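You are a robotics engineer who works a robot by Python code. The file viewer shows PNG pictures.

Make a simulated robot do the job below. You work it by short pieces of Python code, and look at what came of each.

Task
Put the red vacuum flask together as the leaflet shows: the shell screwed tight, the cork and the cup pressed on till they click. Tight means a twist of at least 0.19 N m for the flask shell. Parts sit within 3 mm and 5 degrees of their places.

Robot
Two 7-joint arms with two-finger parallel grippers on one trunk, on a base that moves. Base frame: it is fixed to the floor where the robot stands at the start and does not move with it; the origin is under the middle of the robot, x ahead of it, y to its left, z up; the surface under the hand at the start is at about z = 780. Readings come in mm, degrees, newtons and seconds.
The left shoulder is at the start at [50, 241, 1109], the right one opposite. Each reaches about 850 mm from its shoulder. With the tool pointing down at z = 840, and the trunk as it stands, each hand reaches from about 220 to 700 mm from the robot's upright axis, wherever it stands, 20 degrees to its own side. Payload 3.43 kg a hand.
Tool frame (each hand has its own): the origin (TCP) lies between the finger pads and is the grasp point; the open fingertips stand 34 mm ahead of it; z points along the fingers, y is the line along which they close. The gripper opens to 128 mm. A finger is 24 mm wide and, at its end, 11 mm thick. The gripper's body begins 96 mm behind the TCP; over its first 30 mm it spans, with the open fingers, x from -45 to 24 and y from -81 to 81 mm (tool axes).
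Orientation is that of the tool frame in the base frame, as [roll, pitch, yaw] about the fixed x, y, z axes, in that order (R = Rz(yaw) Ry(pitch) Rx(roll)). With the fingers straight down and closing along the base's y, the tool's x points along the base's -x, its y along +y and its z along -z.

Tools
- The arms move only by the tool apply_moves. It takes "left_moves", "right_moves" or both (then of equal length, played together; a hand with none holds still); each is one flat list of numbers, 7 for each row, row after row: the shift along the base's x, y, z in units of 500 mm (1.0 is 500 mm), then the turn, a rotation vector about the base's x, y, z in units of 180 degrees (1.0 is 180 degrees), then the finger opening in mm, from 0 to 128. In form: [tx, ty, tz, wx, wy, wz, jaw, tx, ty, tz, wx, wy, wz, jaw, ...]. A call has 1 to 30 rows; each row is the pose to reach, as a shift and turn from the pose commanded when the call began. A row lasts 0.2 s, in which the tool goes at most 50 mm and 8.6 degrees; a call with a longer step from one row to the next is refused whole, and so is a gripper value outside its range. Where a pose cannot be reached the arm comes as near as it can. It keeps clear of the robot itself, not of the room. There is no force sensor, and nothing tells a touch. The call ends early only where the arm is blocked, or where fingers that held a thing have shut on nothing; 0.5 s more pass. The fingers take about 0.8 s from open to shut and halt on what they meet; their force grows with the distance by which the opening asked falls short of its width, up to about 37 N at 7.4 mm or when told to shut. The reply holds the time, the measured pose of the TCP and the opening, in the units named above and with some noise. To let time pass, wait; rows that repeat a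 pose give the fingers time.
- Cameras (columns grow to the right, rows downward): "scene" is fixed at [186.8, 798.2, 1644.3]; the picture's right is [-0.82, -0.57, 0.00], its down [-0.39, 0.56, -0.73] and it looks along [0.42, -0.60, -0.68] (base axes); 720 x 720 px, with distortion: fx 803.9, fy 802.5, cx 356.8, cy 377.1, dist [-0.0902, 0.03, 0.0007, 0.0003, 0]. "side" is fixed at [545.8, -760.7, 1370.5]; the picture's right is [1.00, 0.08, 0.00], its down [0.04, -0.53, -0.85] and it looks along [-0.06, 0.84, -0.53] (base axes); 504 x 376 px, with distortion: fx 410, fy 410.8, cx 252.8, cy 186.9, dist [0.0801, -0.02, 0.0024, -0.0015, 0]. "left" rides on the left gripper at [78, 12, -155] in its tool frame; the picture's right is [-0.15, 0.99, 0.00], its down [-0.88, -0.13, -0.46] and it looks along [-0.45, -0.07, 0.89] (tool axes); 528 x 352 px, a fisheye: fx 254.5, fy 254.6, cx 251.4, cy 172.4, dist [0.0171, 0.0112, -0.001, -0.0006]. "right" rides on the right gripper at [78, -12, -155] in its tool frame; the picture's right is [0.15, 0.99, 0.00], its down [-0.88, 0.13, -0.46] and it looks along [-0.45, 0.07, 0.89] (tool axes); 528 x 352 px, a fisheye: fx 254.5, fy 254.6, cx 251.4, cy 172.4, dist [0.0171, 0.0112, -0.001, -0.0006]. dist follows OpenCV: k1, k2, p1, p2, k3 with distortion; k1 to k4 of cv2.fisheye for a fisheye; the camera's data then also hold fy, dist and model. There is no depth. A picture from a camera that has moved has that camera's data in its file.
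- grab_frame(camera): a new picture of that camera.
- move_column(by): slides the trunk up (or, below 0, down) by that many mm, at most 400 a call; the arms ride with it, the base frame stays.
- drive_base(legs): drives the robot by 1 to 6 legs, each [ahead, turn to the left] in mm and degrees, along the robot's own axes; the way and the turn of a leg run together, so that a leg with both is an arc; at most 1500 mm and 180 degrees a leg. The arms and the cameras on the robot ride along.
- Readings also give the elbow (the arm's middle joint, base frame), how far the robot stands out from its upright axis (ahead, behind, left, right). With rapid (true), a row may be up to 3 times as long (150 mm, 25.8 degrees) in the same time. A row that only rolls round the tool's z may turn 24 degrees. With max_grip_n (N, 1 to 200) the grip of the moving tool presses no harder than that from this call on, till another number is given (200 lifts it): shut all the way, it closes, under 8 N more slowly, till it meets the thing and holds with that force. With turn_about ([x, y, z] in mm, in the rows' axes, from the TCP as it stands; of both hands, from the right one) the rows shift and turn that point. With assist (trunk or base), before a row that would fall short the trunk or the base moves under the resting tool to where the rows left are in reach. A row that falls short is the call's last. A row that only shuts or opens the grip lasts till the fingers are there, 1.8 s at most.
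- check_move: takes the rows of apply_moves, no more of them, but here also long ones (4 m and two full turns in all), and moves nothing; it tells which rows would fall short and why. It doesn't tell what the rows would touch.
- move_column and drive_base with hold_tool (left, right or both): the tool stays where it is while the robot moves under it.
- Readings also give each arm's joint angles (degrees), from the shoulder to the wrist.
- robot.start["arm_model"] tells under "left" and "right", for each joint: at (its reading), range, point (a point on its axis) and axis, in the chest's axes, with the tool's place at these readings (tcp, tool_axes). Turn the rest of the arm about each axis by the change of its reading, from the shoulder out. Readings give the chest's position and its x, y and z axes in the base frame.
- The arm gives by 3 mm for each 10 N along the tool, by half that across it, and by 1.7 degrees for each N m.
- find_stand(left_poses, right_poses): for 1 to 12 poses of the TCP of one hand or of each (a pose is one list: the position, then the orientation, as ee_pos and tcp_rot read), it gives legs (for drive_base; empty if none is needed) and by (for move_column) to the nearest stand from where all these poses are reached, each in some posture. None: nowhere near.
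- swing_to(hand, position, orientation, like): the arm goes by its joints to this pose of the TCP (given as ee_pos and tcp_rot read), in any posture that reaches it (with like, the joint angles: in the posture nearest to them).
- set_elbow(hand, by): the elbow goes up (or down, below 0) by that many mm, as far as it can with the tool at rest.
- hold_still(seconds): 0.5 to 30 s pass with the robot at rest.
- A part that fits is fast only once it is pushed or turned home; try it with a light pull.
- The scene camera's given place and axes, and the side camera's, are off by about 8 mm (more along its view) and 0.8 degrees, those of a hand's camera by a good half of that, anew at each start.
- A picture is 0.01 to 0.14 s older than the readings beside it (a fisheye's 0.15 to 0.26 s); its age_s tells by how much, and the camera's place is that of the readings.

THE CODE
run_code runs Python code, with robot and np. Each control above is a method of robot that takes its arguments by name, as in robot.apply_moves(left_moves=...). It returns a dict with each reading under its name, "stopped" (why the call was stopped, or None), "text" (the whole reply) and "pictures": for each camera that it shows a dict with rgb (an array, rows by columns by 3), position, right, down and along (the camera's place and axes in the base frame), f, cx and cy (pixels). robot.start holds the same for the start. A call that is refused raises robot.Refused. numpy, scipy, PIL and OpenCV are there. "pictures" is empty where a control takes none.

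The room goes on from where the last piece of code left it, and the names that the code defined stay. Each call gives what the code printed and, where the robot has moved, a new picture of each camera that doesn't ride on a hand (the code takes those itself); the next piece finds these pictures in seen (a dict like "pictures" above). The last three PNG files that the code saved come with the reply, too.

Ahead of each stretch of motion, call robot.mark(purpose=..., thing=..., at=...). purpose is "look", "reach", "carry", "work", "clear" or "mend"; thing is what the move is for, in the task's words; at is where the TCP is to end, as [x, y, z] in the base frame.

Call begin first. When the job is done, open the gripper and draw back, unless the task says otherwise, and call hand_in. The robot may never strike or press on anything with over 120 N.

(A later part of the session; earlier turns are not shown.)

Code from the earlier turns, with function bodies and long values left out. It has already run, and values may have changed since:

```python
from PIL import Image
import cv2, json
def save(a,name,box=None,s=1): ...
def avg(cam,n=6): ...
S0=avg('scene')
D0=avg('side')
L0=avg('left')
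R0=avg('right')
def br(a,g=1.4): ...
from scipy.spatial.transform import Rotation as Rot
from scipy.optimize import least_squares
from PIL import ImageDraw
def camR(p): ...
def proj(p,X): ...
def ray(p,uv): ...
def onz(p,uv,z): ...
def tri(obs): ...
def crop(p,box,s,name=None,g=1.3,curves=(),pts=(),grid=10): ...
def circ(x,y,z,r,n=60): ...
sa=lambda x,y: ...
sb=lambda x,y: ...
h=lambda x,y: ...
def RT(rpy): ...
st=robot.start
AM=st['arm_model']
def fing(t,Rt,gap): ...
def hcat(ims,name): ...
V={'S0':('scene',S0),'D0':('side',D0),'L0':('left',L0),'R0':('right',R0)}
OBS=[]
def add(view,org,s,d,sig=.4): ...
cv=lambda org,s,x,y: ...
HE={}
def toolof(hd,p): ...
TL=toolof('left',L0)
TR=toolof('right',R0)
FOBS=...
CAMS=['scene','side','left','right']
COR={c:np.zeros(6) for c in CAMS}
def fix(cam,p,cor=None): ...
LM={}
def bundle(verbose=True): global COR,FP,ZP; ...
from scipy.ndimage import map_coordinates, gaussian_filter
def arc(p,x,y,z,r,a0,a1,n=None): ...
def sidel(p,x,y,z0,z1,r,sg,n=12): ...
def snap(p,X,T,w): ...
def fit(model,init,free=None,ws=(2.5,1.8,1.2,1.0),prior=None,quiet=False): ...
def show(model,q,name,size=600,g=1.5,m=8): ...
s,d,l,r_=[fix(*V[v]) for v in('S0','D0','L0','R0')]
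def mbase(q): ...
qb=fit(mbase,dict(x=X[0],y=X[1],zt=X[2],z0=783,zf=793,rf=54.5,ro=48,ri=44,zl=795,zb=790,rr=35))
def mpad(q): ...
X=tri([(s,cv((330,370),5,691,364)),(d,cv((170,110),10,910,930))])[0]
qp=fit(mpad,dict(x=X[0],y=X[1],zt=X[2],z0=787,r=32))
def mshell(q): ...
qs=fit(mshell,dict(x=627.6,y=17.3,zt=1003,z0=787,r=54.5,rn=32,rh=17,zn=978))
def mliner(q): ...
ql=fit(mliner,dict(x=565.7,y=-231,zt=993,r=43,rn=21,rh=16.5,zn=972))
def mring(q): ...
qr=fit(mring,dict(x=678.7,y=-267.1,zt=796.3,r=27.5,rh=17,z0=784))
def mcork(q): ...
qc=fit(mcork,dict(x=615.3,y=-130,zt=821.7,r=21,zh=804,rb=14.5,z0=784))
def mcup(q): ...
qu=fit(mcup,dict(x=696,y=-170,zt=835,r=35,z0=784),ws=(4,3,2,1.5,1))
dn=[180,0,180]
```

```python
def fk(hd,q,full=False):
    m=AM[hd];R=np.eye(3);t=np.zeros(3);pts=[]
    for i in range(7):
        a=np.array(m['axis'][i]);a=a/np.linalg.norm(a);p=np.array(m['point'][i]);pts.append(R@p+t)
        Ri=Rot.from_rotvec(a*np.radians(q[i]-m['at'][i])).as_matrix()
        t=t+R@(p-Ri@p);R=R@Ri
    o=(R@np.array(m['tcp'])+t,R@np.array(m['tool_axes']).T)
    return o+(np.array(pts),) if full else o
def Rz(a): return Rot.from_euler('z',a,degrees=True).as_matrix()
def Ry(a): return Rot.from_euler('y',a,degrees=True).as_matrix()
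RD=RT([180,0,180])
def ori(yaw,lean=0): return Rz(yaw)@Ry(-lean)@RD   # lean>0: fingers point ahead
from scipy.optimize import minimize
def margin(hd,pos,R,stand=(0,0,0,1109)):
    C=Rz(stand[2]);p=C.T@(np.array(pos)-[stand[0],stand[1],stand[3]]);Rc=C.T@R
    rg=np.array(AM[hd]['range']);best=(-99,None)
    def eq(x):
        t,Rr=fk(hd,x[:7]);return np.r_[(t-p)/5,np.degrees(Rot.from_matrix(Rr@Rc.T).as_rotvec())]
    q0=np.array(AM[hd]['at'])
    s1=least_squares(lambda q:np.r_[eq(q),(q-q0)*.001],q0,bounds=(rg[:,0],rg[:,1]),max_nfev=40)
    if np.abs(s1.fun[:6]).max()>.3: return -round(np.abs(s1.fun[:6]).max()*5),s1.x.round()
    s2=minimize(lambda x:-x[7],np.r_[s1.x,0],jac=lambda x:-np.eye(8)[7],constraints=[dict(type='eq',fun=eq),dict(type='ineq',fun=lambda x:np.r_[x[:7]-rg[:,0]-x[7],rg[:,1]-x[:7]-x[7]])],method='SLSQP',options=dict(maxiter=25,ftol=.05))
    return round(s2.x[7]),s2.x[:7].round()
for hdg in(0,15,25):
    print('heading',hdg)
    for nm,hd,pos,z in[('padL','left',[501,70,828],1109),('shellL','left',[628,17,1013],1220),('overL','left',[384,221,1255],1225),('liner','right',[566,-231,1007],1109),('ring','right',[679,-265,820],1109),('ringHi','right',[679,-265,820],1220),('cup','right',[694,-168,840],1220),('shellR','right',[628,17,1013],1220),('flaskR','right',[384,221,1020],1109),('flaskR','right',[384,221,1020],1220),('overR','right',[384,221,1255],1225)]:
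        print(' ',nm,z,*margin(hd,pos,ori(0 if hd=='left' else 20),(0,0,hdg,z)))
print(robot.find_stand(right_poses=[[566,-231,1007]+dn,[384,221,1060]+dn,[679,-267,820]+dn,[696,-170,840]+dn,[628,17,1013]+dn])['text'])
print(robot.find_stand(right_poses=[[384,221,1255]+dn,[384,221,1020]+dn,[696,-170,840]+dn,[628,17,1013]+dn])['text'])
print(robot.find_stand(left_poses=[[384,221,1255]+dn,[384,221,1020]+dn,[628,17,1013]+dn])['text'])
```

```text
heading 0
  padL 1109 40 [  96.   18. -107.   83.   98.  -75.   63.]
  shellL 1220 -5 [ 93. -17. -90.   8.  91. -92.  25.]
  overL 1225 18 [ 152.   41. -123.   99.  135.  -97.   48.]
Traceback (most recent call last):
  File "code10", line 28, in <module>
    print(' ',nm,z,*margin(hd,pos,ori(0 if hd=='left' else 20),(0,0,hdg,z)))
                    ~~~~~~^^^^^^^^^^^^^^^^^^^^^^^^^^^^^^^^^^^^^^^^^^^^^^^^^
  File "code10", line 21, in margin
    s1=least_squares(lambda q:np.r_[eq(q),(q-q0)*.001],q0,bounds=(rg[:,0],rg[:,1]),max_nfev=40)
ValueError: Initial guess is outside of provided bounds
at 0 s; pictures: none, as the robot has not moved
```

```python
def margin(hd,pos,R,stand=(0,0,0,1109)):
    C=Rz(stand[2]);p=C.T@(np.array(pos)-[stand[0],stand[1],stand[3]]);Rc=C.T@R
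    rg=np.array(AM[hd]['range'])
    def eq(x):
        t,Rr=fk(hd,x[:7]);return np.r_[(t-p)/5,np.degrees(Rot.from_matrix(Rr@Rc.T).as_rotvec())]
    q0=np.clip(np.array(AM[hd]['at']),rg[:,0]+5,rg[:,1]-5)
    s1=least_squares(lambda q:np.r_[eq(q),(q-q0)*.001],q0,bounds=(rg[:,0],rg[:,1]),max_nfev=40)
    if np.abs(s1.fun[:6]).max()>.3: return -round(np.abs(s1.fun[:6]).max()*5),s1.x.round()
    s2=minimize(lambda x:-x[7],np.r_[s1.x,0],jac=lambda x:-np.eye(8)[7],constraints=[dict(type='eq',fun=eq),dict(type='ineq',fun=lambda x:np.r_[x[:7]-rg[:,0]-x[7],rg[:,1]-x[:7]-x[7]])],method='SLSQP',options=dict(maxiter=25,ftol=.05))
    return round(s2.x[7]),s2.x[:7].round()
for hdg in(0,15,25):
    print('heading',hdg)
    for nm,hd,pos,z in[('padL','left',[501,70,828],1109),('padL','left',[501,70,828],1220),('overL','left',[384,221,1255],1225),('liner','right',[566,-231,1007],1109),('ring','right',[679,-265,820],1109),('ringHi','right',[679,-265,820],1220),('cup','right',[694,-168,840],1220),('shellR','right',[628,17,1013],1220),('flaskR','right',[384,221,1020],1109),('flaskR','right',[384,221,1020],1220),('overR','right',[384,221,1255],1225)]:
        print(' ',nm,z,*margin(hd,pos,ori(0 if hd=='left' else 20),(0,0,hdg,z)))
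print(robot.find_stand(right_poses=[[566,-231,1007]+dn,[384,221,1060]+dn,[679,-267,820]+dn,[696,-170,840]+dn,[628,17,1013]+dn])['text'])
print(robot.find_stand(right_poses=[[384,221,1255]+dn,[384,221,1020]+dn,[696,-170,840]+dn,[628,17,1013]+dn])['text'])
print(robot.find_stand(left_poses=[[384,221,1255]+dn,[384,221,1020]+dn,[628,17,1013]+dn])['text'])
```

```text
heading 0
  padL 1109 40 [  96.   18. -107.   83.   98.  -75.   63.]
  padL 1220 39 [  81.   16. -106.   75.   86.  -70.   61.]
  overL 1225 18 [ 152.   41. -123.   99.  135.  -97.   48.]
  liner 1109 8 [  99.   31.  -79.   66.  -89.  107. -164.]
  ring 1109 -31 [  88.   23.  -98.   46.  -90.   78. -172.]
  ringHi 1220 -37 [  79.   20. -103.   41.  -90.   66. -172.]
  cup 1220 -39 [  79.    7. -100.   30.  -90.   69. -172.]
  shellR 1220 -12 [  93.  -20.  -87.    8.  -92.   91. -172.]
  flaskR 1109 -19 [ 114.  -23.  -90.   56.  -67.   91. -120.]
  flaskR 1220 -16 [  96.  -23.  -90.   61.  -84.   88. -116.]
  overR 1225 -30 [ 129.  -23.  -90.   45.  -53.   98. -127.]
heading 15
  padL 1109 19 [  90.   -4. -100.   61.   95.  -81.   50.]
  padL 1220 16 [  77.   -7. -101.   52.   85.  -74.   46.]
  overL 1225 23 [ 146.   20. -121.   84.  141.  -92.   35.]
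  liner 1109 15 [ 116.   57. -103.   86.  -77.  100. -157.]
  ring 1109 -9 [  87.   47.  -95.   58.  -90.   82. -172.]
  ringHi 1220 -13 [  77.   43.  -99.   52.  -90.   68. -172.]
  cup 1220 -9 [  77.   29.  -95.   40.  -90.   73. -172.]
  shellR 1220 22 [  92.   15.  -89.   50.  -89.   93. -150.]
  flaskR 1109 13 [ 106.  -10.  -82.   64.  -79.  101. -109.]
  flaskR 1220 15 [  91.   -8.  -84.   71.  -91.   96. -106.]
  overR 1225 6 [ 125.  -17.  -90.   42.  -59.  107. -121.]
heading 25
  padL 1109 1 [  89.  -22. -100.   42.   97.  -83.   38.]
  padL 1220 -5 [ 70. -23. -90.  35.  73. -79.  34.]
  overL 1225 22 [ 141.    9. -117.   73.  142.  -93.   28.]
  liner 1109 0 [  89.   73.  -64.   95.  -88.  115. -153.]
  ring 1109 -4 [  85.   64.  -92.   66.  -90.   82. -172.]
  ringHi 1220 -8 [  72.   60.  -94.   61.  -90.   68. -172.]
  cup 1220 2 [  70.   46.  -82.   52.  -97.   77. -170.]
  shellR 1220 30 [ 102.   33. -106.   68.  -77.   85. -142.]
  flaskR 1109 26 [ 118.    3. -100.   77.  -61.   89. -104.]
  flaskR 1220 28 [100.   5. -95.  83. -80.  87. -98.]
  overR 1225 19 [ 137.   -4. -113.   60.  -38.   96. -119.]
legs: [[0.0, 60.0]]
by: 0.0
legs: [[0.0, 60.0]]
by: 100.0
legs: [[0.0, -30.0]]
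by: 100.0
at 0 s; pictures: scene, side
```

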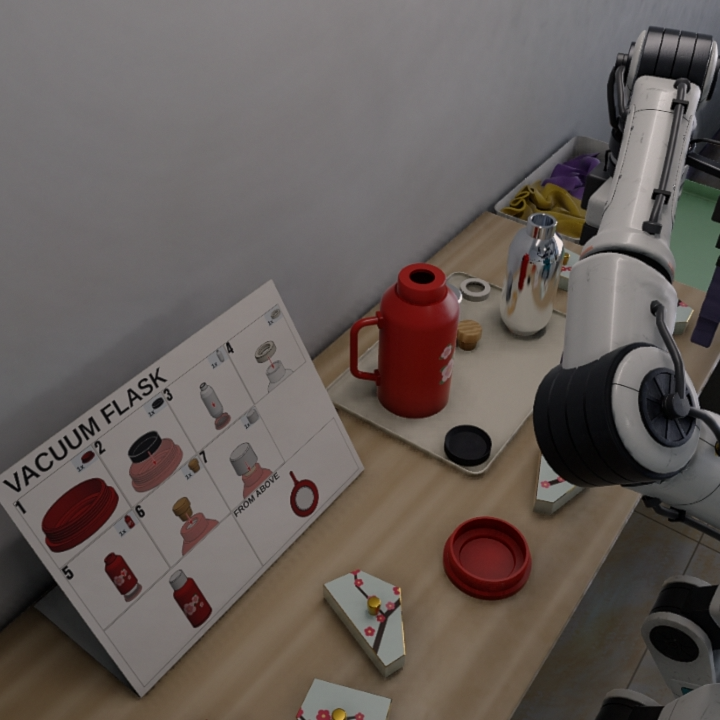

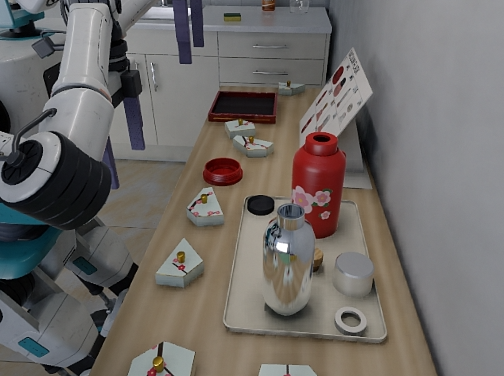

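```python
def ortho(p,cx,cy,z,half=70,k=5,g=1.3):
    n=2*half*k; a=(np.arange(n)+.5)/k-half
    Xg=np.stack([cx-a[:,None]+0*a[None],cy-a[None]+0*a[:,None],np.full((n,n),z)],-1).reshape(-1,3)
    uv=proj(p,Xg).reshape(n,n,2).astype(np.float32)
    im=Image.fromarray(br(cv2.remap(p['rgb'],uv[...,0],uv[...,1],cv2.INTER_CUBIC),g)); dd=ImageDraw.Draw(im)
    for i in range(-half//10*10,half+1,10):
        for j in range(-half//10*10,half+1,10):
            x=(i+half)*k;y=(j+half)*k; dd.ellipse([x-1,y-1,x+1,y+1],fill=(0,255,0) if i and j else (255,255,0))
    return im
hcat([ortho(p,501,70,792,60,4,1) for p in(s,d,l,r_)],'a.png')
hcat([crop(S0,(435,415,505,485),10,g=1.5),crop(D0,(215,300,285,345),10,g=1.1)],'b.png')
crop(R0,(0,50,528,190),3,'c.png',grid=0)
```

```text
at 0 s; pictures: a.png, b.png, c.png
```

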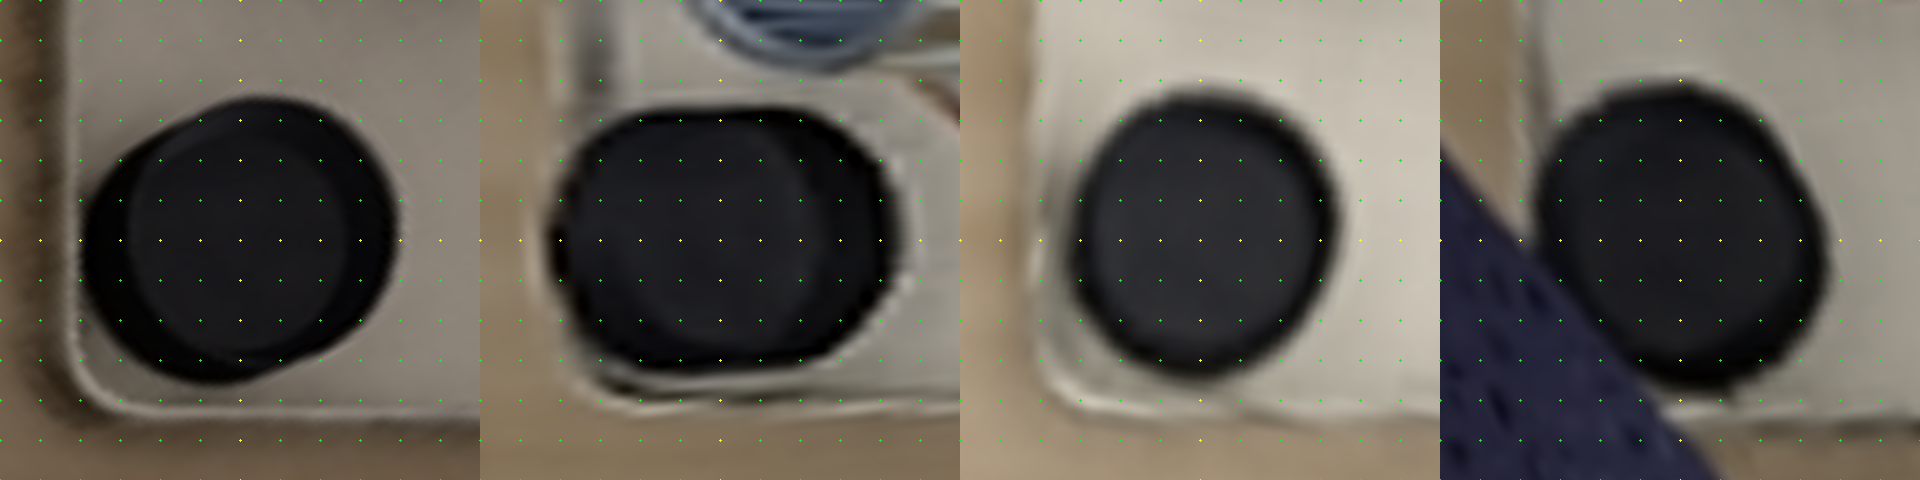

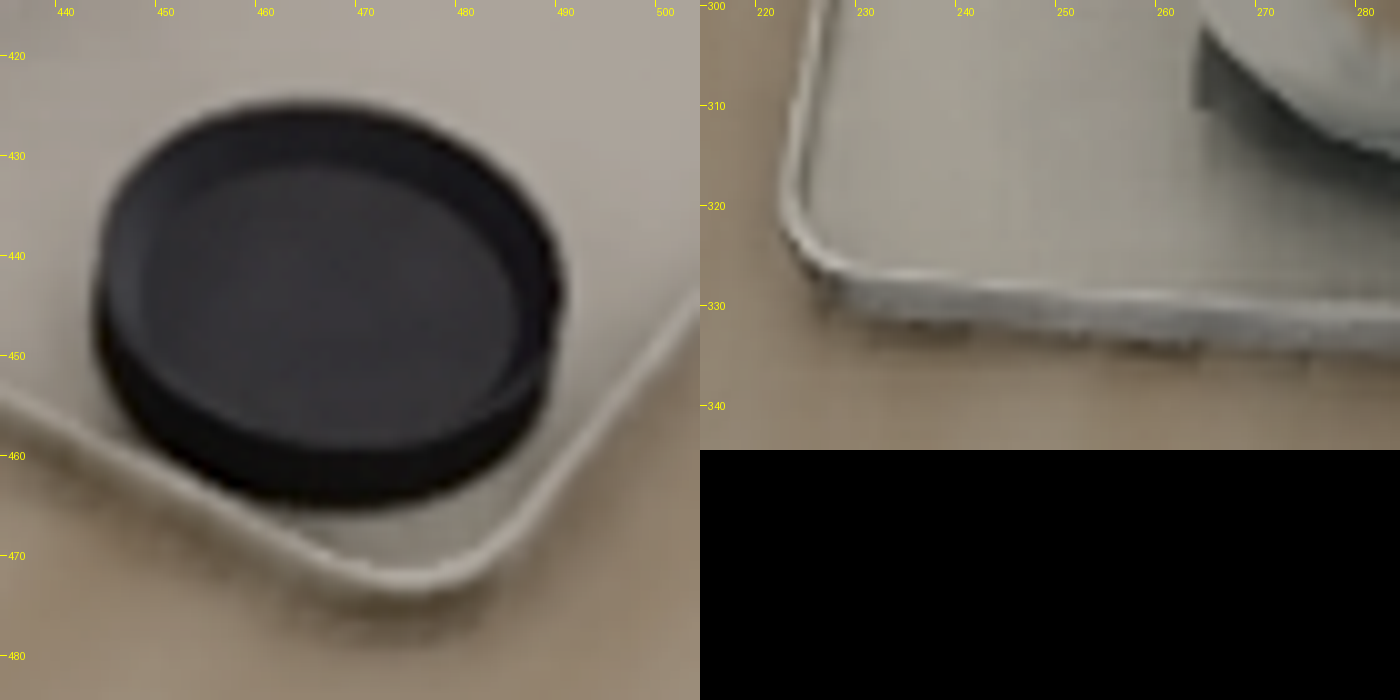

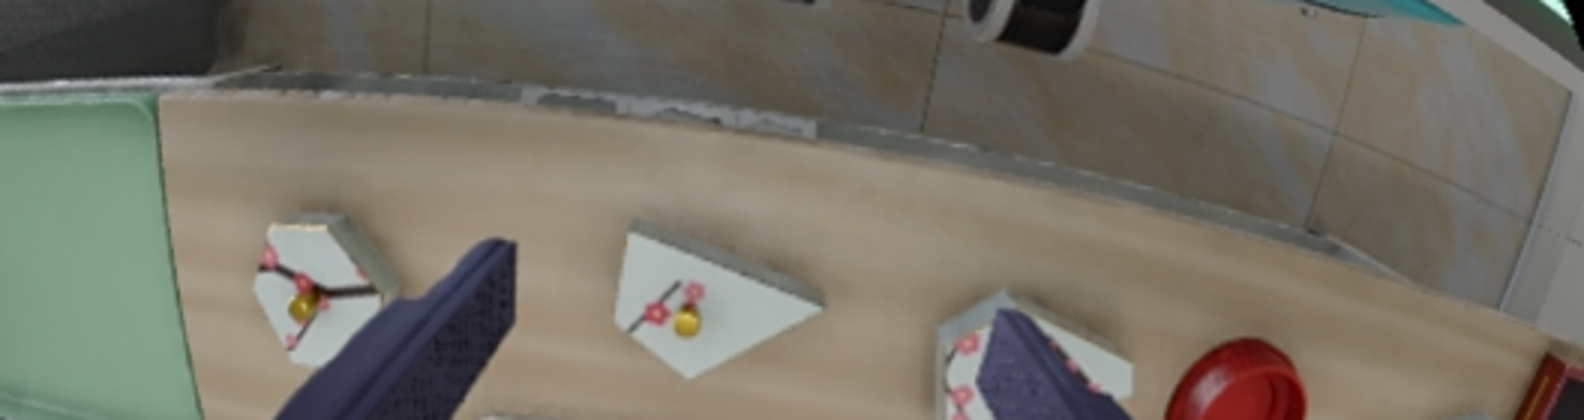

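```python
CMD={'left':np.array([343.2,144.9,1166.1,0,0,128.]),'right':np.array([271.7,-138.5,1041.5,0,0,128.])} # x y z yaw lean gap
LOG=[]
def plan(hd,wps,v=40,w=8,blend=40,acc=.34,dec=None):
    P=[CMD[hd].copy()]+[np.array(p,float) for p in wps]; pts=[P[0]]
    for i in range(1,len(P)-1):
        a,b,c=P[i-1:i+2]; la=np.linalg.norm((b-a)[:3]);lc=np.linalg.norm((c-b)[:3]); bl=blend[i-1] if np.ndim(blend) else blend
        p0=b+(a-b)*min(.5 if i>1 else 1,bl/max(la,1e-6));p2=b+(c-b)*min(.5 if i<len(P)-2 else 1,bl/max(lc,1e-6))
        for t in np.linspace(0,1,15): pts.append((1-t)**2*p0+2*t*(1-t)*b+t*t*p2)
    pts.append(P[-1]);pts=np.array(pts);dd=np.diff(pts,axis=0)
    sl=np.r_[0,np.cumsum(np.maximum(np.linalg.norm(dd[:,:3],axis=1)/v,np.hypot(dd[:,3],dd[:,4])/w)+1e-9)]
    n=1;dec=dec or acc
    while True:
        k=np.arange(n);sp=np.minimum(1,np.minimum((k+1)*acc,(n-k)*dec))
        if sp.sum()>=sl[-1]:break
        n+=1
    u=np.cumsum(sp)/sp.sum()*sl[-1]
    return np.stack([np.interp(u,sl,pts[:,j]) for j in range(6)],1)
def rows(hd,T):
    c=CMD[hd];R0_=ori(c[3],c[4]);o=[]
    for p in T:
        rv=np.array([0,0,p[3]-c[3]])/180 if abs(p[4]-c[4])<1e-6 else Rot.from_matrix(ori(p[3],p[4])@R0_.T).as_rotvec()/np.pi
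        o+=list((p[:3]-c[:3])/500)+list(rv)+[min(128,max(0,p[5]))]
    return [float(x) for x in o]
def rep(r,hds=('left','right')):
    print('t',r['time_s'],'stopped',r['stopped'],'chest',r['chest position'])
    for hd in hds: print(hd,'cmd',CMD[hd].round(1),'is',r[hd+'_ee_pos'],r[hd+'_tcp_rot'],'gap',r[hd+'_finger_gap'],'q',r[hd+'_joint angles'],'elb',r[hd+'_elbow'])
def play(quiet=False,**kw):
    global LAST
    T={hd:np.atleast_2d(np.array(kw.pop(hd),float)) for hd in('left','right') if hd in kw}; n=max(len(t) for t in T.values())
    T={hd:np.r_[t,np.repeat(t[-1:],n-len(t),0)] for hd,t in T.items()}
    for i in range(0,n,30):
        r=robot.apply_moves(**{hd+'_moves':rows(hd,t[i:i+30]) for hd,t in T.items()},**kw)
        for hd,t in T.items(): CMD[hd]=t[i:i+30][-1].copy()
        LAST=r;LOG.append(({k:v.copy() for k,v in CMD.items()},{k:v for k,v in r.items() if k!='pictures'}))
        if r['stopped']: print(r['text']); raise RuntimeError('stopped')
    if not quiet: rep(r,list(T))
    return r
def chk(hd,T):
    t=robot.check_move(**{hd+'_moves':rows(hd,T)})['text'];print(len(T),t);return t
def look(cam,name,n=4):
    V[name]=(cam,avg(cam,n)); return fix(*V[name])
T=plan('left',[[495,73,950,-45,0,84],[501,69.7,880,-45,0,78]],blend=50)
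chk('left',T)
robot.mark(purpose='reach',thing='black pad',at=[501,70,826])
r=play(left=T);print(r['text'],r['pictures'].keys())
l1=look('left','L1');d1=look('side','D1');s1=look('scene','S1')
print(toolof('left',V['L1'][1]))
crop(l1,(0,0,528,300),3,'a.png',grid=0,pts=[proj(l1,LM[n])[0] for n in LM],curves=[circ(501.1,69.7,799.5,32.8),circ(384.3,221.5,810,47.3)]+fing(*toolof('left',V['L1'][1]),r['left_finger_gap']))
```

```text
11 every row is in reach
t 2.6 stopped None chest [-0.2, -0.3, 1108.7]
left cmd [501.   69.7 880.  -45.    0.   78. ] is [500.1, 69.2, 879.5] [179.9, -0.2, 134.8] gap 77.9 q [98.0, 19.3, -100.1, 83.2, 98.3, -83.7, 17.6] elb [348.1, 325.1, 1145.5]
time_s: 2.6
left_ee_pos: [500.1, 69.2, 879.5]
left_tcp_rot: [179.9, -0.2, 134.8]
left_finger_gap: 77.9
left_joint angles: [98.0, 19.3, -100.1, 83.2, 98.3, -83.7, 17.6]
left_elbow: [348.1, 325.1, 1145.5]
right_ee_pos: [271.9, -138.4, 1041.5]
right_tcp_rot: [-180.0, 0.0, -180.0]
right_finger_gap: 127.8
right_joint angles: [94.6, 34.5, -55.3, 129.4, -61.3, 115.2, -77.4]
right_elbow: [311.6, -403.1, 1141.2]
left joints allow a turn about the tool's z of: [190.0, -170.0]
trunk travel left (down, up): [-280.0, 121.0]
robot x, y, heading: [-0.5, -7.1, 0.3]
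stands out: [564.0, 280.0, 390.0, 473.0]
chest position: [-0.2, -0.3, 1108.7]
chest axes: [[1.0, 0.0, -0.0001], [0.0, 1.0, 0.0], [0.0001, 0.0, 1.0]] dict_keys([])
(array([500.79748141,  68.39513836, 880.90788997]), array([[-7.04092590e-01,  7.10108128e-01,  2.65998872e-04],
       [ 7.10105114e-01,  7.04088402e-01,  3.20155826e-03],
       [ 2.08616582e-03,  2.44308061e-03, -9.99994840e-01]]))
at 3 s; pictures: scene, side, a.png
```

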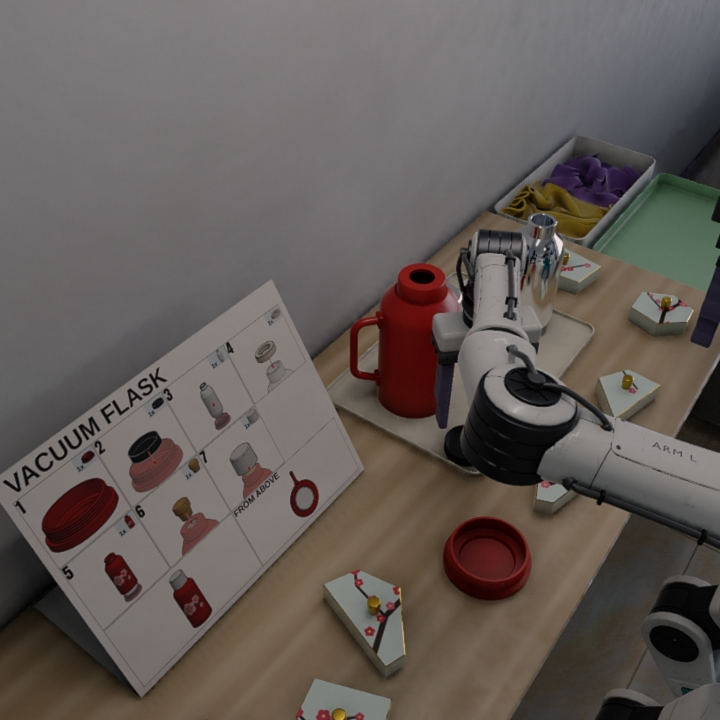

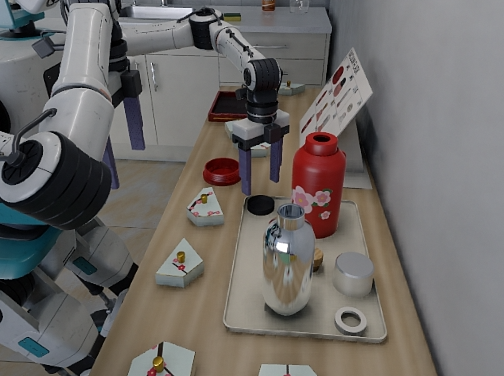

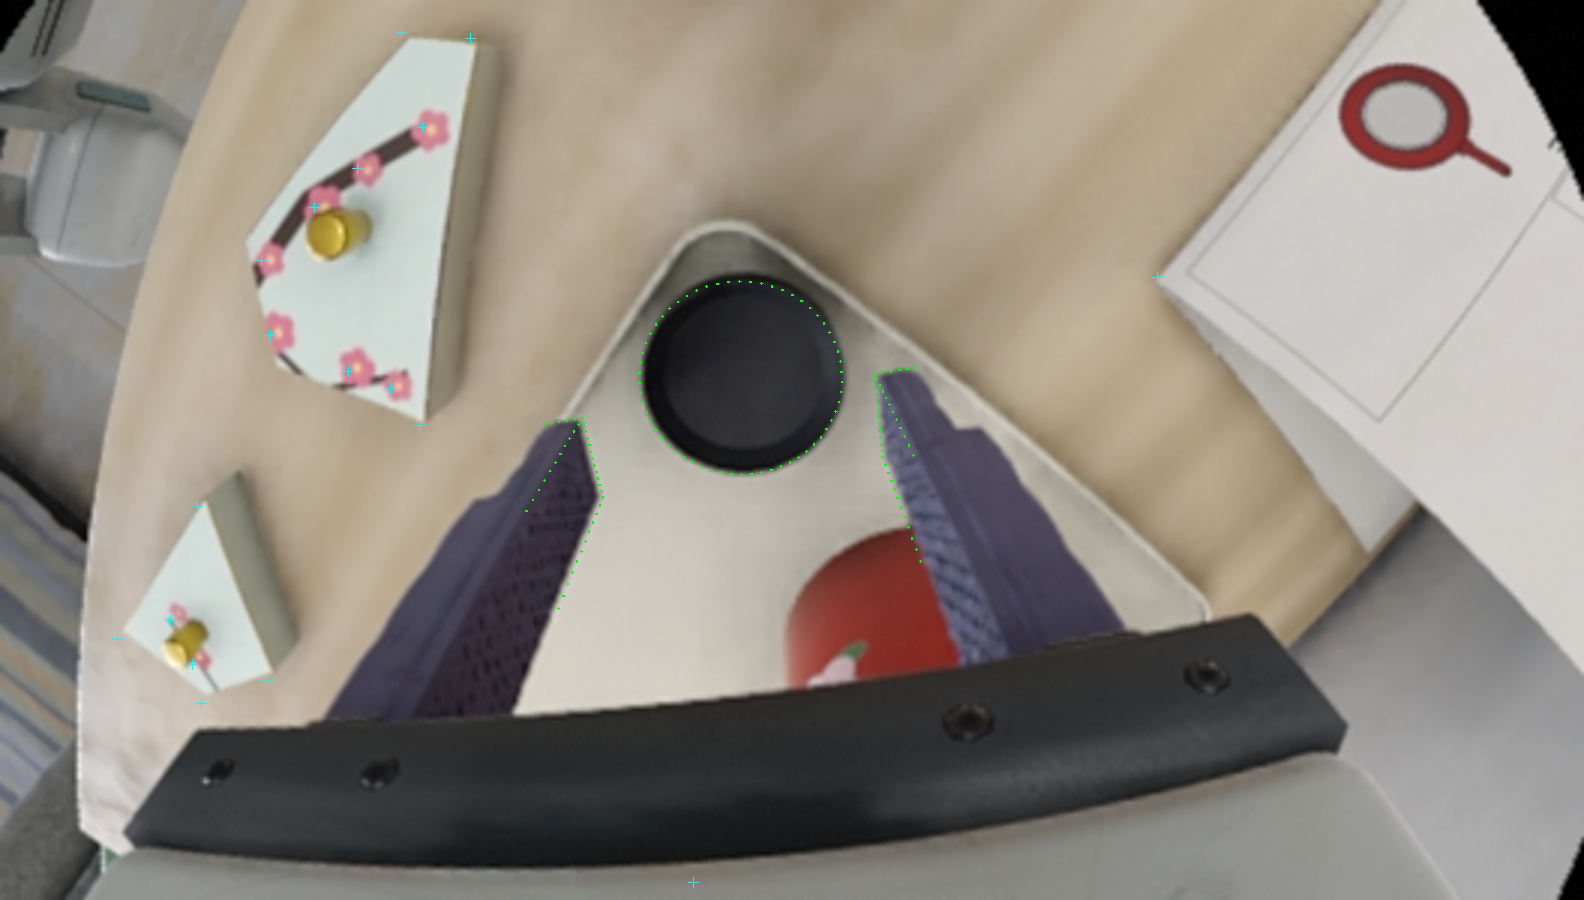

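```python
add('L1',(0,0),3,dict(A1=(430,130),A2=(367,169),A4=(270,260),A5=(277,333),A6=(356,368),A7=(398,386),Ac1=(476,43),Ac2=(409,37),Ac3=(425,421),B1=(177,613),Bc1=(123,630),Bc2=(204,502),Bc3=(274,673),xLc1=(1158,283)),.3)
bundle()
s1=fix(*V['S1']);d1=fix(*V['D1']);l1=fix(*V['L1']);TL1=toolof('left',V['L1'][1])
crop(s1,(540,240,720,430),6,'a.png',pts=[proj(s1,LM[n])[0] for n in LM],curves=fing(*TR,130.5))
hcat([crop(d1,(230,160,295,205),12,curves=fing(*TL1,80)),crop(s1,(425,395,465,440),12,curves=fing(*TL1,80))],'b.png')
hcat([crop(l1,(160,125,220,195),10,g=1.6),crop(l1,(280,110,340,180),10,g=1.6)],'c.png')
```

```text
S0 21 rms 0.17 []
D0 27 rms 0.26 []
L0 29 rms 0.33 []
R0 23 rms 0.25 []
L1 14 rms 0.39 [('Bc1', array([-0.3,  1.5]))]
L0 [-0.1 -0.5] L0 [ 0.2 -0.2] L0 [-0.4  0. ] L0 [-0.3  0.4] R0 [0.  0.1] R0 [-0.2 -0.2] R0 [ 0.2 -0. ] R0 [0.1 0.4] D0 [0.  0.2] D0 [-0.3  0.5] D0 [ 0.7 -0.9] D0 [-0.4 -0.4] 
scene [-0.48 -0.31 -8.86 -0.08  0.13  0.98] [3.52 4.57 2.93 0.24 0.18 0.16]
side [ 4.81 -1.07 -9.21  0.47  0.24  0.34] [2.36 2.09 2.05 0.11 0.14 0.13]
left [ 6.99  5.22 -1.33  0.31  0.3  -0.4 ] [0.39 0.6  1.43 0.08 0.07 0.1 ]
right [ 1.23 -0.04 -1.28 -0.31  0.13 -0.05] [0.45 0.81 1.6  0.16 0.09 0.11]
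[806.37  11.72   1.84  34.35] [1.31 0.17 0.42 0.99]
{'xLc1': array([602. , 188.9, 780.9]), 'xcork': array([ 618.3, -130.5,  819.8]), 'xliner': array([ 568.2, -232.5,  992.9]), 'xring': array([ 682.5, -268.7,  794.2]), 'xshell': array([ 630.4,   17.7, 1002.7])}
at 3 s; pictures: a.png, b.png, c.png
```

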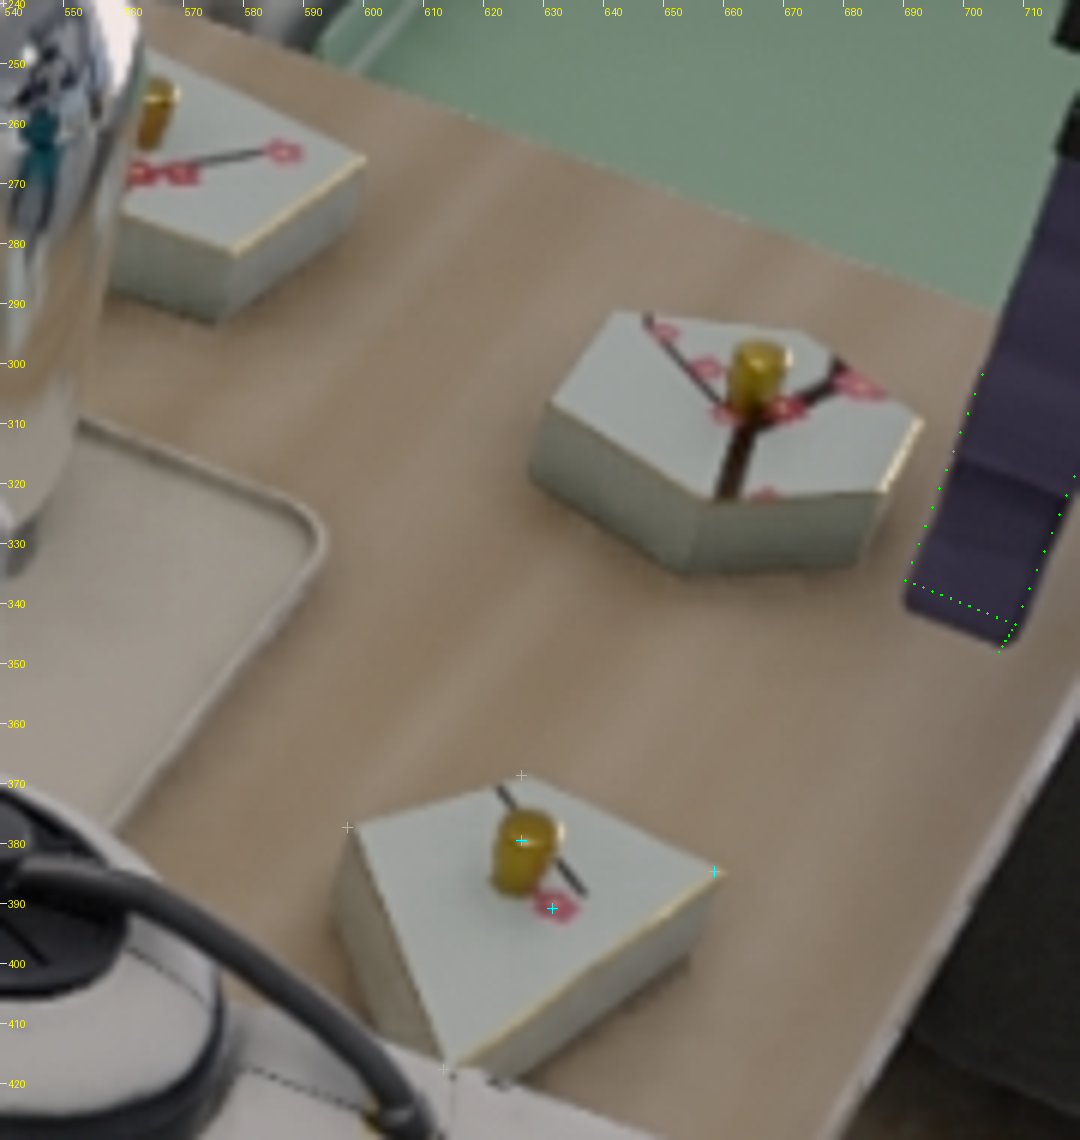

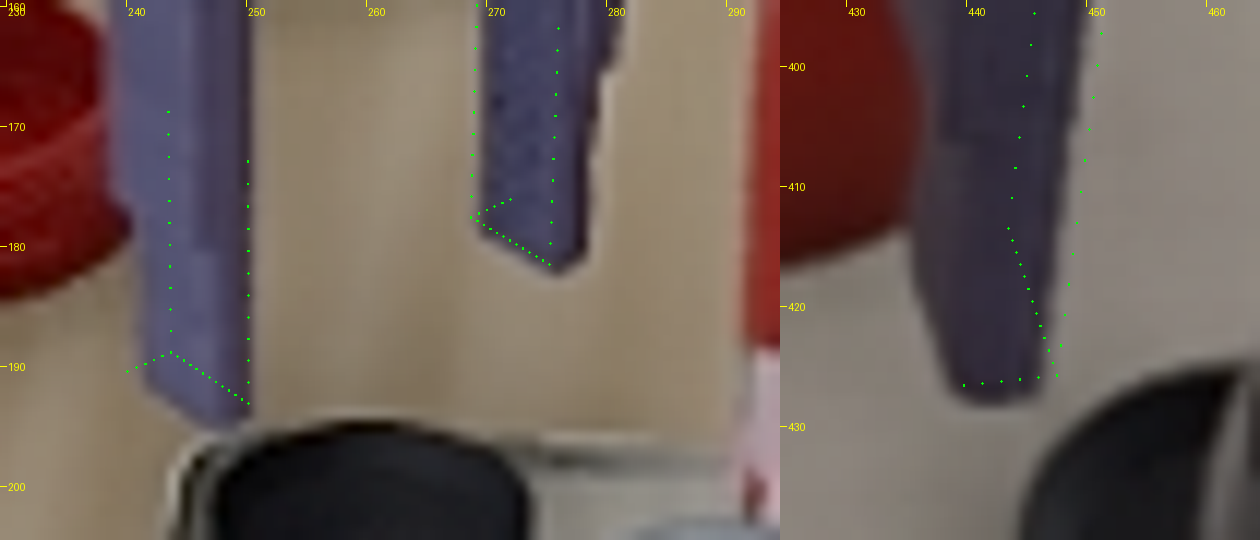

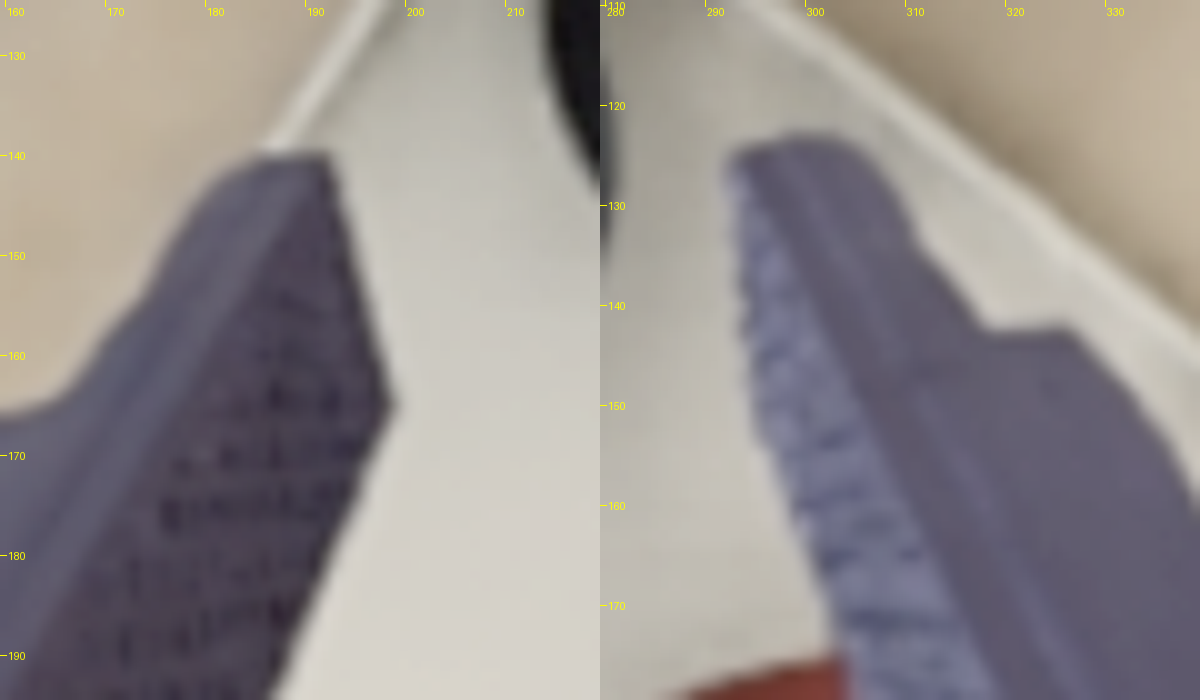

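```python
add('S0',(540,240),6,dict(B1=(556,906),Bc1=(723,872),Bc3=(354,824),Bc4=(527,773),E1=(857,384),E2=(785,408),E3=(663,332),Ec1=(922,420),Ec2=(884,493)))
add('R0',(70,110),6,dict(E1=(117,152),E2=(185,204),E3=(163,321),Ec1=(118,92),Ec2=(235,94)))
TL1=(np.array([500.5,68.8,879.5]),TL1[1])
FOBS+=[('L1',TL1,77.9,1,-1,cv((160,125),10,330,150)),('L1',TL1,77.9,-1,-1,cv((160,125),10,400,405)),('L1',TL1,77.9,1,1,cv((280,110),10,124,154)),
('D1',TL1,77.9,-1,1,cv((230,160),12,554,277)),('D1',TL1,77.9,1,1,cv((230,160),12,478,230)),('D1',TL1,77.9,-1,-1,cv((230,160),12,252,412)),('S1',TL1,77.9,1,1,cv((425,395),12,1045-780,398))]
VN={}
def fixv(v,cor=None,vn=None):
    cam,p=V[v]; c=(cor or COR)[cam]+(VN if vn is None else vn).get(v,0)
    return fix(cam,p,{cam:c})
def bundle(verbose=True):
    global COR,ZP,FP
    names=sorted({o[1] for o in OBS}); names=[n for n in names if sum(o[1]==n for o in OBS)>1]
    for n in names:
        if n not in LM: LM[n]=tri([(fixv(o[0]),o[2]) for o in OBS if o[1]==n])[0]
    idx={n:i for i,n in enumerate(names)}
    byv={v:[o for o in OBS if o[0]==v and o[1] in idx] for v in V}
    byv={v:(np.array([idx[o[1]] for o in l]),np.array([o[2] for o in l]),np.array([o[3] for o in l])) for v,l in byv.items() if l}
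    hv=[v for v in byv if v[0] in 'LR']; used=set(byv)|{o[0] for o in FOBS}
    pl=np.array([n[0] in 'ABCDEF' for n in names]); n0=28+6*len(hv)
    x0=np.r_[np.concatenate([COR[c] for c in CAMS]),806,11.7,1,34,np.zeros(6*len(hv)),np.concatenate([LM[n] for n in names])]
    def f(x,rep=False):
        cor={c:x[6*i:6*i+6] for i,c in enumerate(CAMS)}; zp,hw,go,tz=x[24:28]; X=x[n0:].reshape(-1,3); r=[]
        vn={v:x[28+6*i:34+6*i] for i,v in enumerate(hv)}
        F={v:fixv(v,cor,vn) for v in used}
        for v,(ii,uv,sg) in byv.items():
            e=proj(F[v],X[ii])-uv; r.append((e/sg[:,None]).ravel())
            if rep: print(v,len(ii),'rms',np.sqrt((e**2).mean()).round(2),[(names[i],q.round(1)) for i,q in zip(ii,e) if np.abs(q).max()>1],np.round(vn.get(v,0),2))
        F={v:fixv(v,cor,{}) for v in {o[0] for o in FOBS}}
        for v,(t,Rt),g,sx,sy,uv in FOBS:
            e=proj(F[v],t+Rt@[sx*hw,sy*(g/2+go),tz])[0]-uv; r.append(e/.5)
            if rep: print(v,e.round(1),end=' ')
        r.append((X[pl,2]-zp)/.3); r.append([(hw-12)/.5,go/1,(tz-34)/1])
        for c in CAMS: r.append(cor[c]/(np.array([6,6,10,.6,.6,.6])*(1 if c in('scene','side') else .55)))
        for v in hv: r.append(vn[v]/[.5,.5,.5,.07,.07,.07])
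        if rep: VN.update(vn)
        return np.concatenate(r)
    s=least_squares(f,x0,loss='soft_l1',f_scale=1.5,x_scale='jac'); x=s.x
    COR={c:x[6*i:6*i+6] for i,c in enumerate(CAMS)}; ZP=x[24];FP=x[25:28]
    for n in names: LM[n]=x[n0:].reshape(-1,3)[idx[n]]
    f(x,True); sd=np.sqrt(np.diag(np.linalg.inv(s.jac.T@s.jac)))
    print()
    for i,c in enumerate(CAMS): print(c,COR[c].round(2),sd[6*i:6*i+6].round(2))
    print(x[24:28].round(2),sd[24:28].round(2)); print({n:LM[n].round(1) for n in names if n[0]=='x'})
bundle()
s,d,l,r_,l1=[fixv(v) for v in('S0','D0','L0','R0','L1')]
qb=fit(mbase,{**qb,'x':385.5,'z0':778,'zt':808,'zf':788.5,'zl':786,'zb':778.5});qs=fit(mshell,{**qs,'x':630,'z0':780})
qp=fit(mpad,{**qp,'x':503,'z0':780,'zt':796.5})
def mpad1(q):
    x,y=q['x'],q['y'];return [(l1,arc(l1,x,y,q['zt']-16.5,q['r'],-70,70)),(l1,arc(l1,x,y,q['zt'],q['r'],80,280))]
q1=fit(mpad1,qp,['x','y','r'])
q2=fit(lambda q:[(l1,arc(l1,q['x'],q['y'],q['z'],q['r'],0,350)),(s,arc(s,q['x'],q['y'],q['z'],q['r'],90,270)),(d,arc(d,q['x'],q['y'],q['z'],q['r'],200,270))],dict(x=q1['x'],y=q1['y'],z=787,r=27))
show(mpad1,q1,'a.png',700,g=2)
```

```text
S0 30 rms 0.19 [] 0
D0 27 rms 0.25 [] 0
L0 29 rms 0.28 [] [ 0.24 -0.31  0.33 -0.03 -0.04 -0.09]
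R0 28 rms 0.21 [] [ 0.03 -0.12  0.16 -0.01  0.   -0.  ]
L1 14 rms 0.18 [] [-0.02  0.63 -1.12  0.07  0.05  0.11]
L0 [0.1 0.2] L0 [0.5 0.3] L0 [-0.4  0.7] L0 [-0.3  1.1] R0 [-0.   0.1] R0 [-0.2 -0.2] R0 [ 0.1 -0.1] R0 [0.1 0.3] D0 [0.1 0.1] D0 [-0.2  0.4] D0 [ 0.6 -0.6] D0 [-0.4 -0. ] L1 [ 0.1 -0.7] L1 [-0.2 -0.8] L1 [ 0.2 -1.1] D1 [-0.1 -0.3] D1 [-0.2 -0.2] D1 [-0.3  0.2] S1 [-0.2 -0.2] 
scene [-0.12  0.9  -2.01 -0.18  0.05  0.94] [2.8  3.16 3.11 0.17 0.14 0.15]
side [ 2.4  -1.66 -6.05  0.45  0.15  0.34] [2.36 1.84 1.95 0.09 0.14 0.12]
left [ 7.84  3.82 -0.72  0.55  0.54 -0.37] [0.52 0.77 1.33 0.16 0.13 0.13]
right [ 1.1  -0.61 -0.36 -0.15  0.1  -0.11] [0.53 0.85 1.34 0.19 0.12 0.11]
[808.15  11.66   1.47  34.2 ] [1.15 0.16 0.3  0.96]
{'xLc1': array([600.6, 187.6, 782.9]), 'xcork': array([ 617.4, -131.3,  820.6]), 'xliner': array([ 566.7, -231.4,  993.4]), 'xring': array([ 680.5, -268.1,  796. ]), 'xshell': array([ 628.8,   17.6, 1003.2])}
{'x': 385.09, 'y': 222.06, 'zt': 809.11, 'z0': 779.52, 'zf': 789.54, 'rf': 56.0, 'ro': 47.48, 'ri': 48.19, 'zl': 786.36, 'zb': 786.65, 'rr': 32.79} rms 0.3 272
{'x': 629.07, 'y': 17.46, 'zt': 1002.97, 'z0': 781.93, 'r': 55.44, 'rn': 31.25, 'rh': 17.5, 'zn': 975.84} rms 0.27 254
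{'x': 502.31, 'y': 69.81, 'zt': 798.54, 'z0': 781.98, 'r': 33.01} rms 0.25 124
{'x': 501.9, 'y': 69.74, 'r': 33.4} rms 0.16 45
{'x': 502.02, 'y': 69.45, 'z': 789.78, 'r': 27.17} rms 0.21 71
at 3 s; pictures: a.png
```

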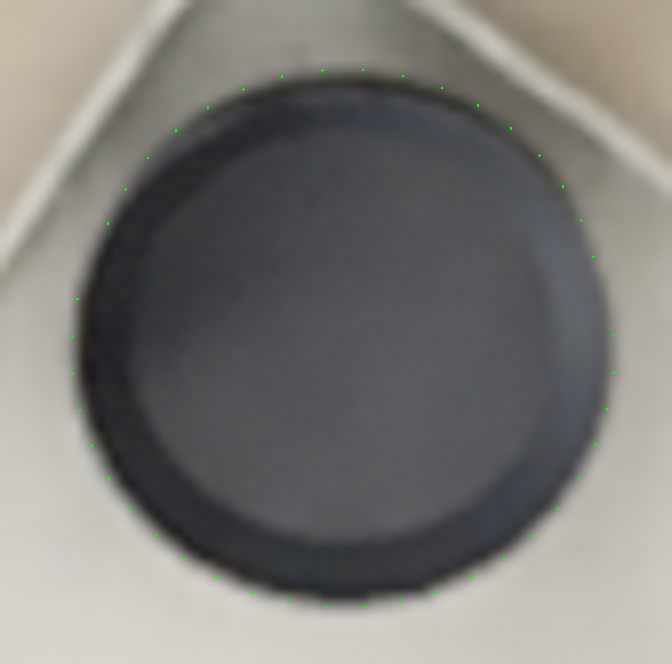

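```python
def grip(hd,g,n=None,**kw):
    p=CMD[hd].copy();p[5]=g
    if n: kw['max_grip_n']=n
    return play(**{hd:[p]},**kw)
play(left=plan('left',[[502.5,70.5,850,-45,0,74],[502.5,70.5,825,-45,0,74]],v=22,blend=10,dec=.25))
r=grip('left',0,14)
l2=look('left','L2')
crop(l2,(140,80,380,240),5,'a.png',grid=0,g=1.7)
```

```text
t 3.8 stopped None chest [-0.1, -0.5, 1109.7]
left cmd [502.5  70.5 825.  -45.    0.   74. ] is [502.3, 71.2, 827.2] [179.9, -0.2, 134.8] gap 73.7 q [93.1, 18.7, -103.2, 82.2, 94.6, -78.4, 17.5] elb [349.8, 321.5, 1120.6]
t 5.6 stopped None chest [-0.2, -0.5, 1109.6]
left cmd [502.5  70.5 825.  -45.    0.    0. ] is [502.5, 71.3, 826.3] [179.4, 0.1, 134.9] gap 66.2 q [93.1, 18.8, -103.3, 82.5, 94.0, -78.3, 18.0] elb [349.8, 321.5, 1120.6]
at 6 s; pictures: scene, side, a.png
```

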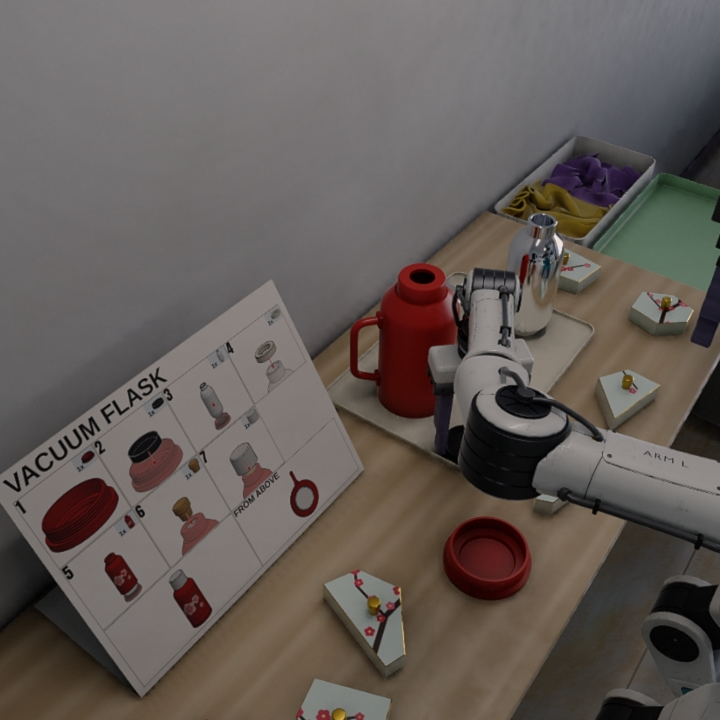

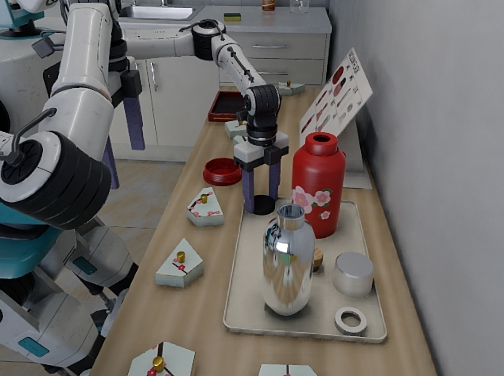

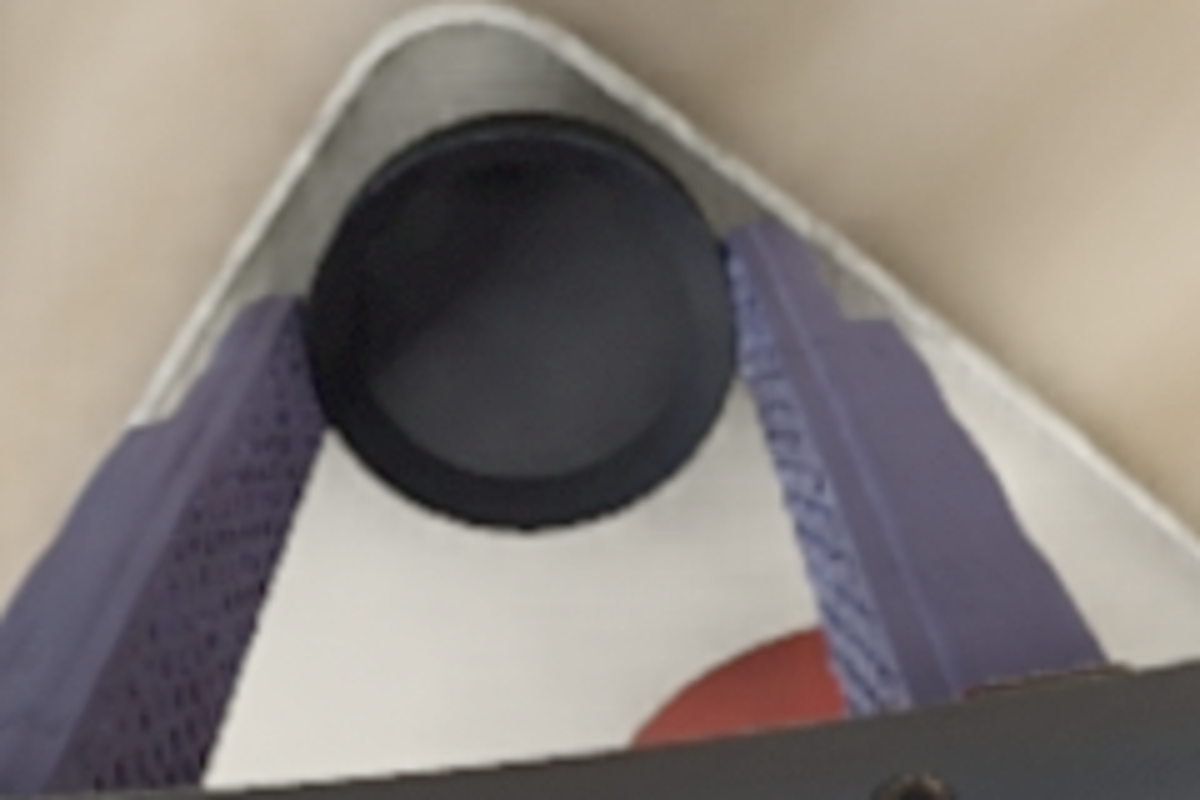

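```python
robot.mark(purpose='carry',thing='black pad into the base',at=[385,222,828])
r=play(left=plan('left',[[502.5,70.5,885,-45,0,0],[385,222,885,-45,0,0],[385,222,860,-45,0,0]],v=32,blend=[35,22],dec=.25))
l3=look('left','L3');d3=look('side','D3');s3=look('scene','S3');print(toolof('left',V['L3'][1])[0],toolof('left',V['L2'][1])[0])
crop(l3,(140,60,380,240),5,'a.png',grid=0,g=1.7,curves=[circ(qb['x'],qb['y'],809,47.5)])
hcat([crop(d3,(190,135,255,195),9),crop(s3,(430,490,550,610),5)],'b.png')
```

```text
t 8.2 stopped None chest [0.2, 0.0, 1107.7]
left cmd [385. 222. 860. -45.   0.   0.] is [385.5, 222.4, 860.0] [179.8, -0.3, 135.0] gap 66.1 q [100.8, 54.6, -105.0, 121.0, 92.1, -81.8, 20.3] elb [242.3, 481.5, 1138.3]
[384.03870394 222.37423131 861.47375986] [503.14256536  72.32710865 825.84249164]
at 8 s; pictures: scene, side, a.png, b.png
```

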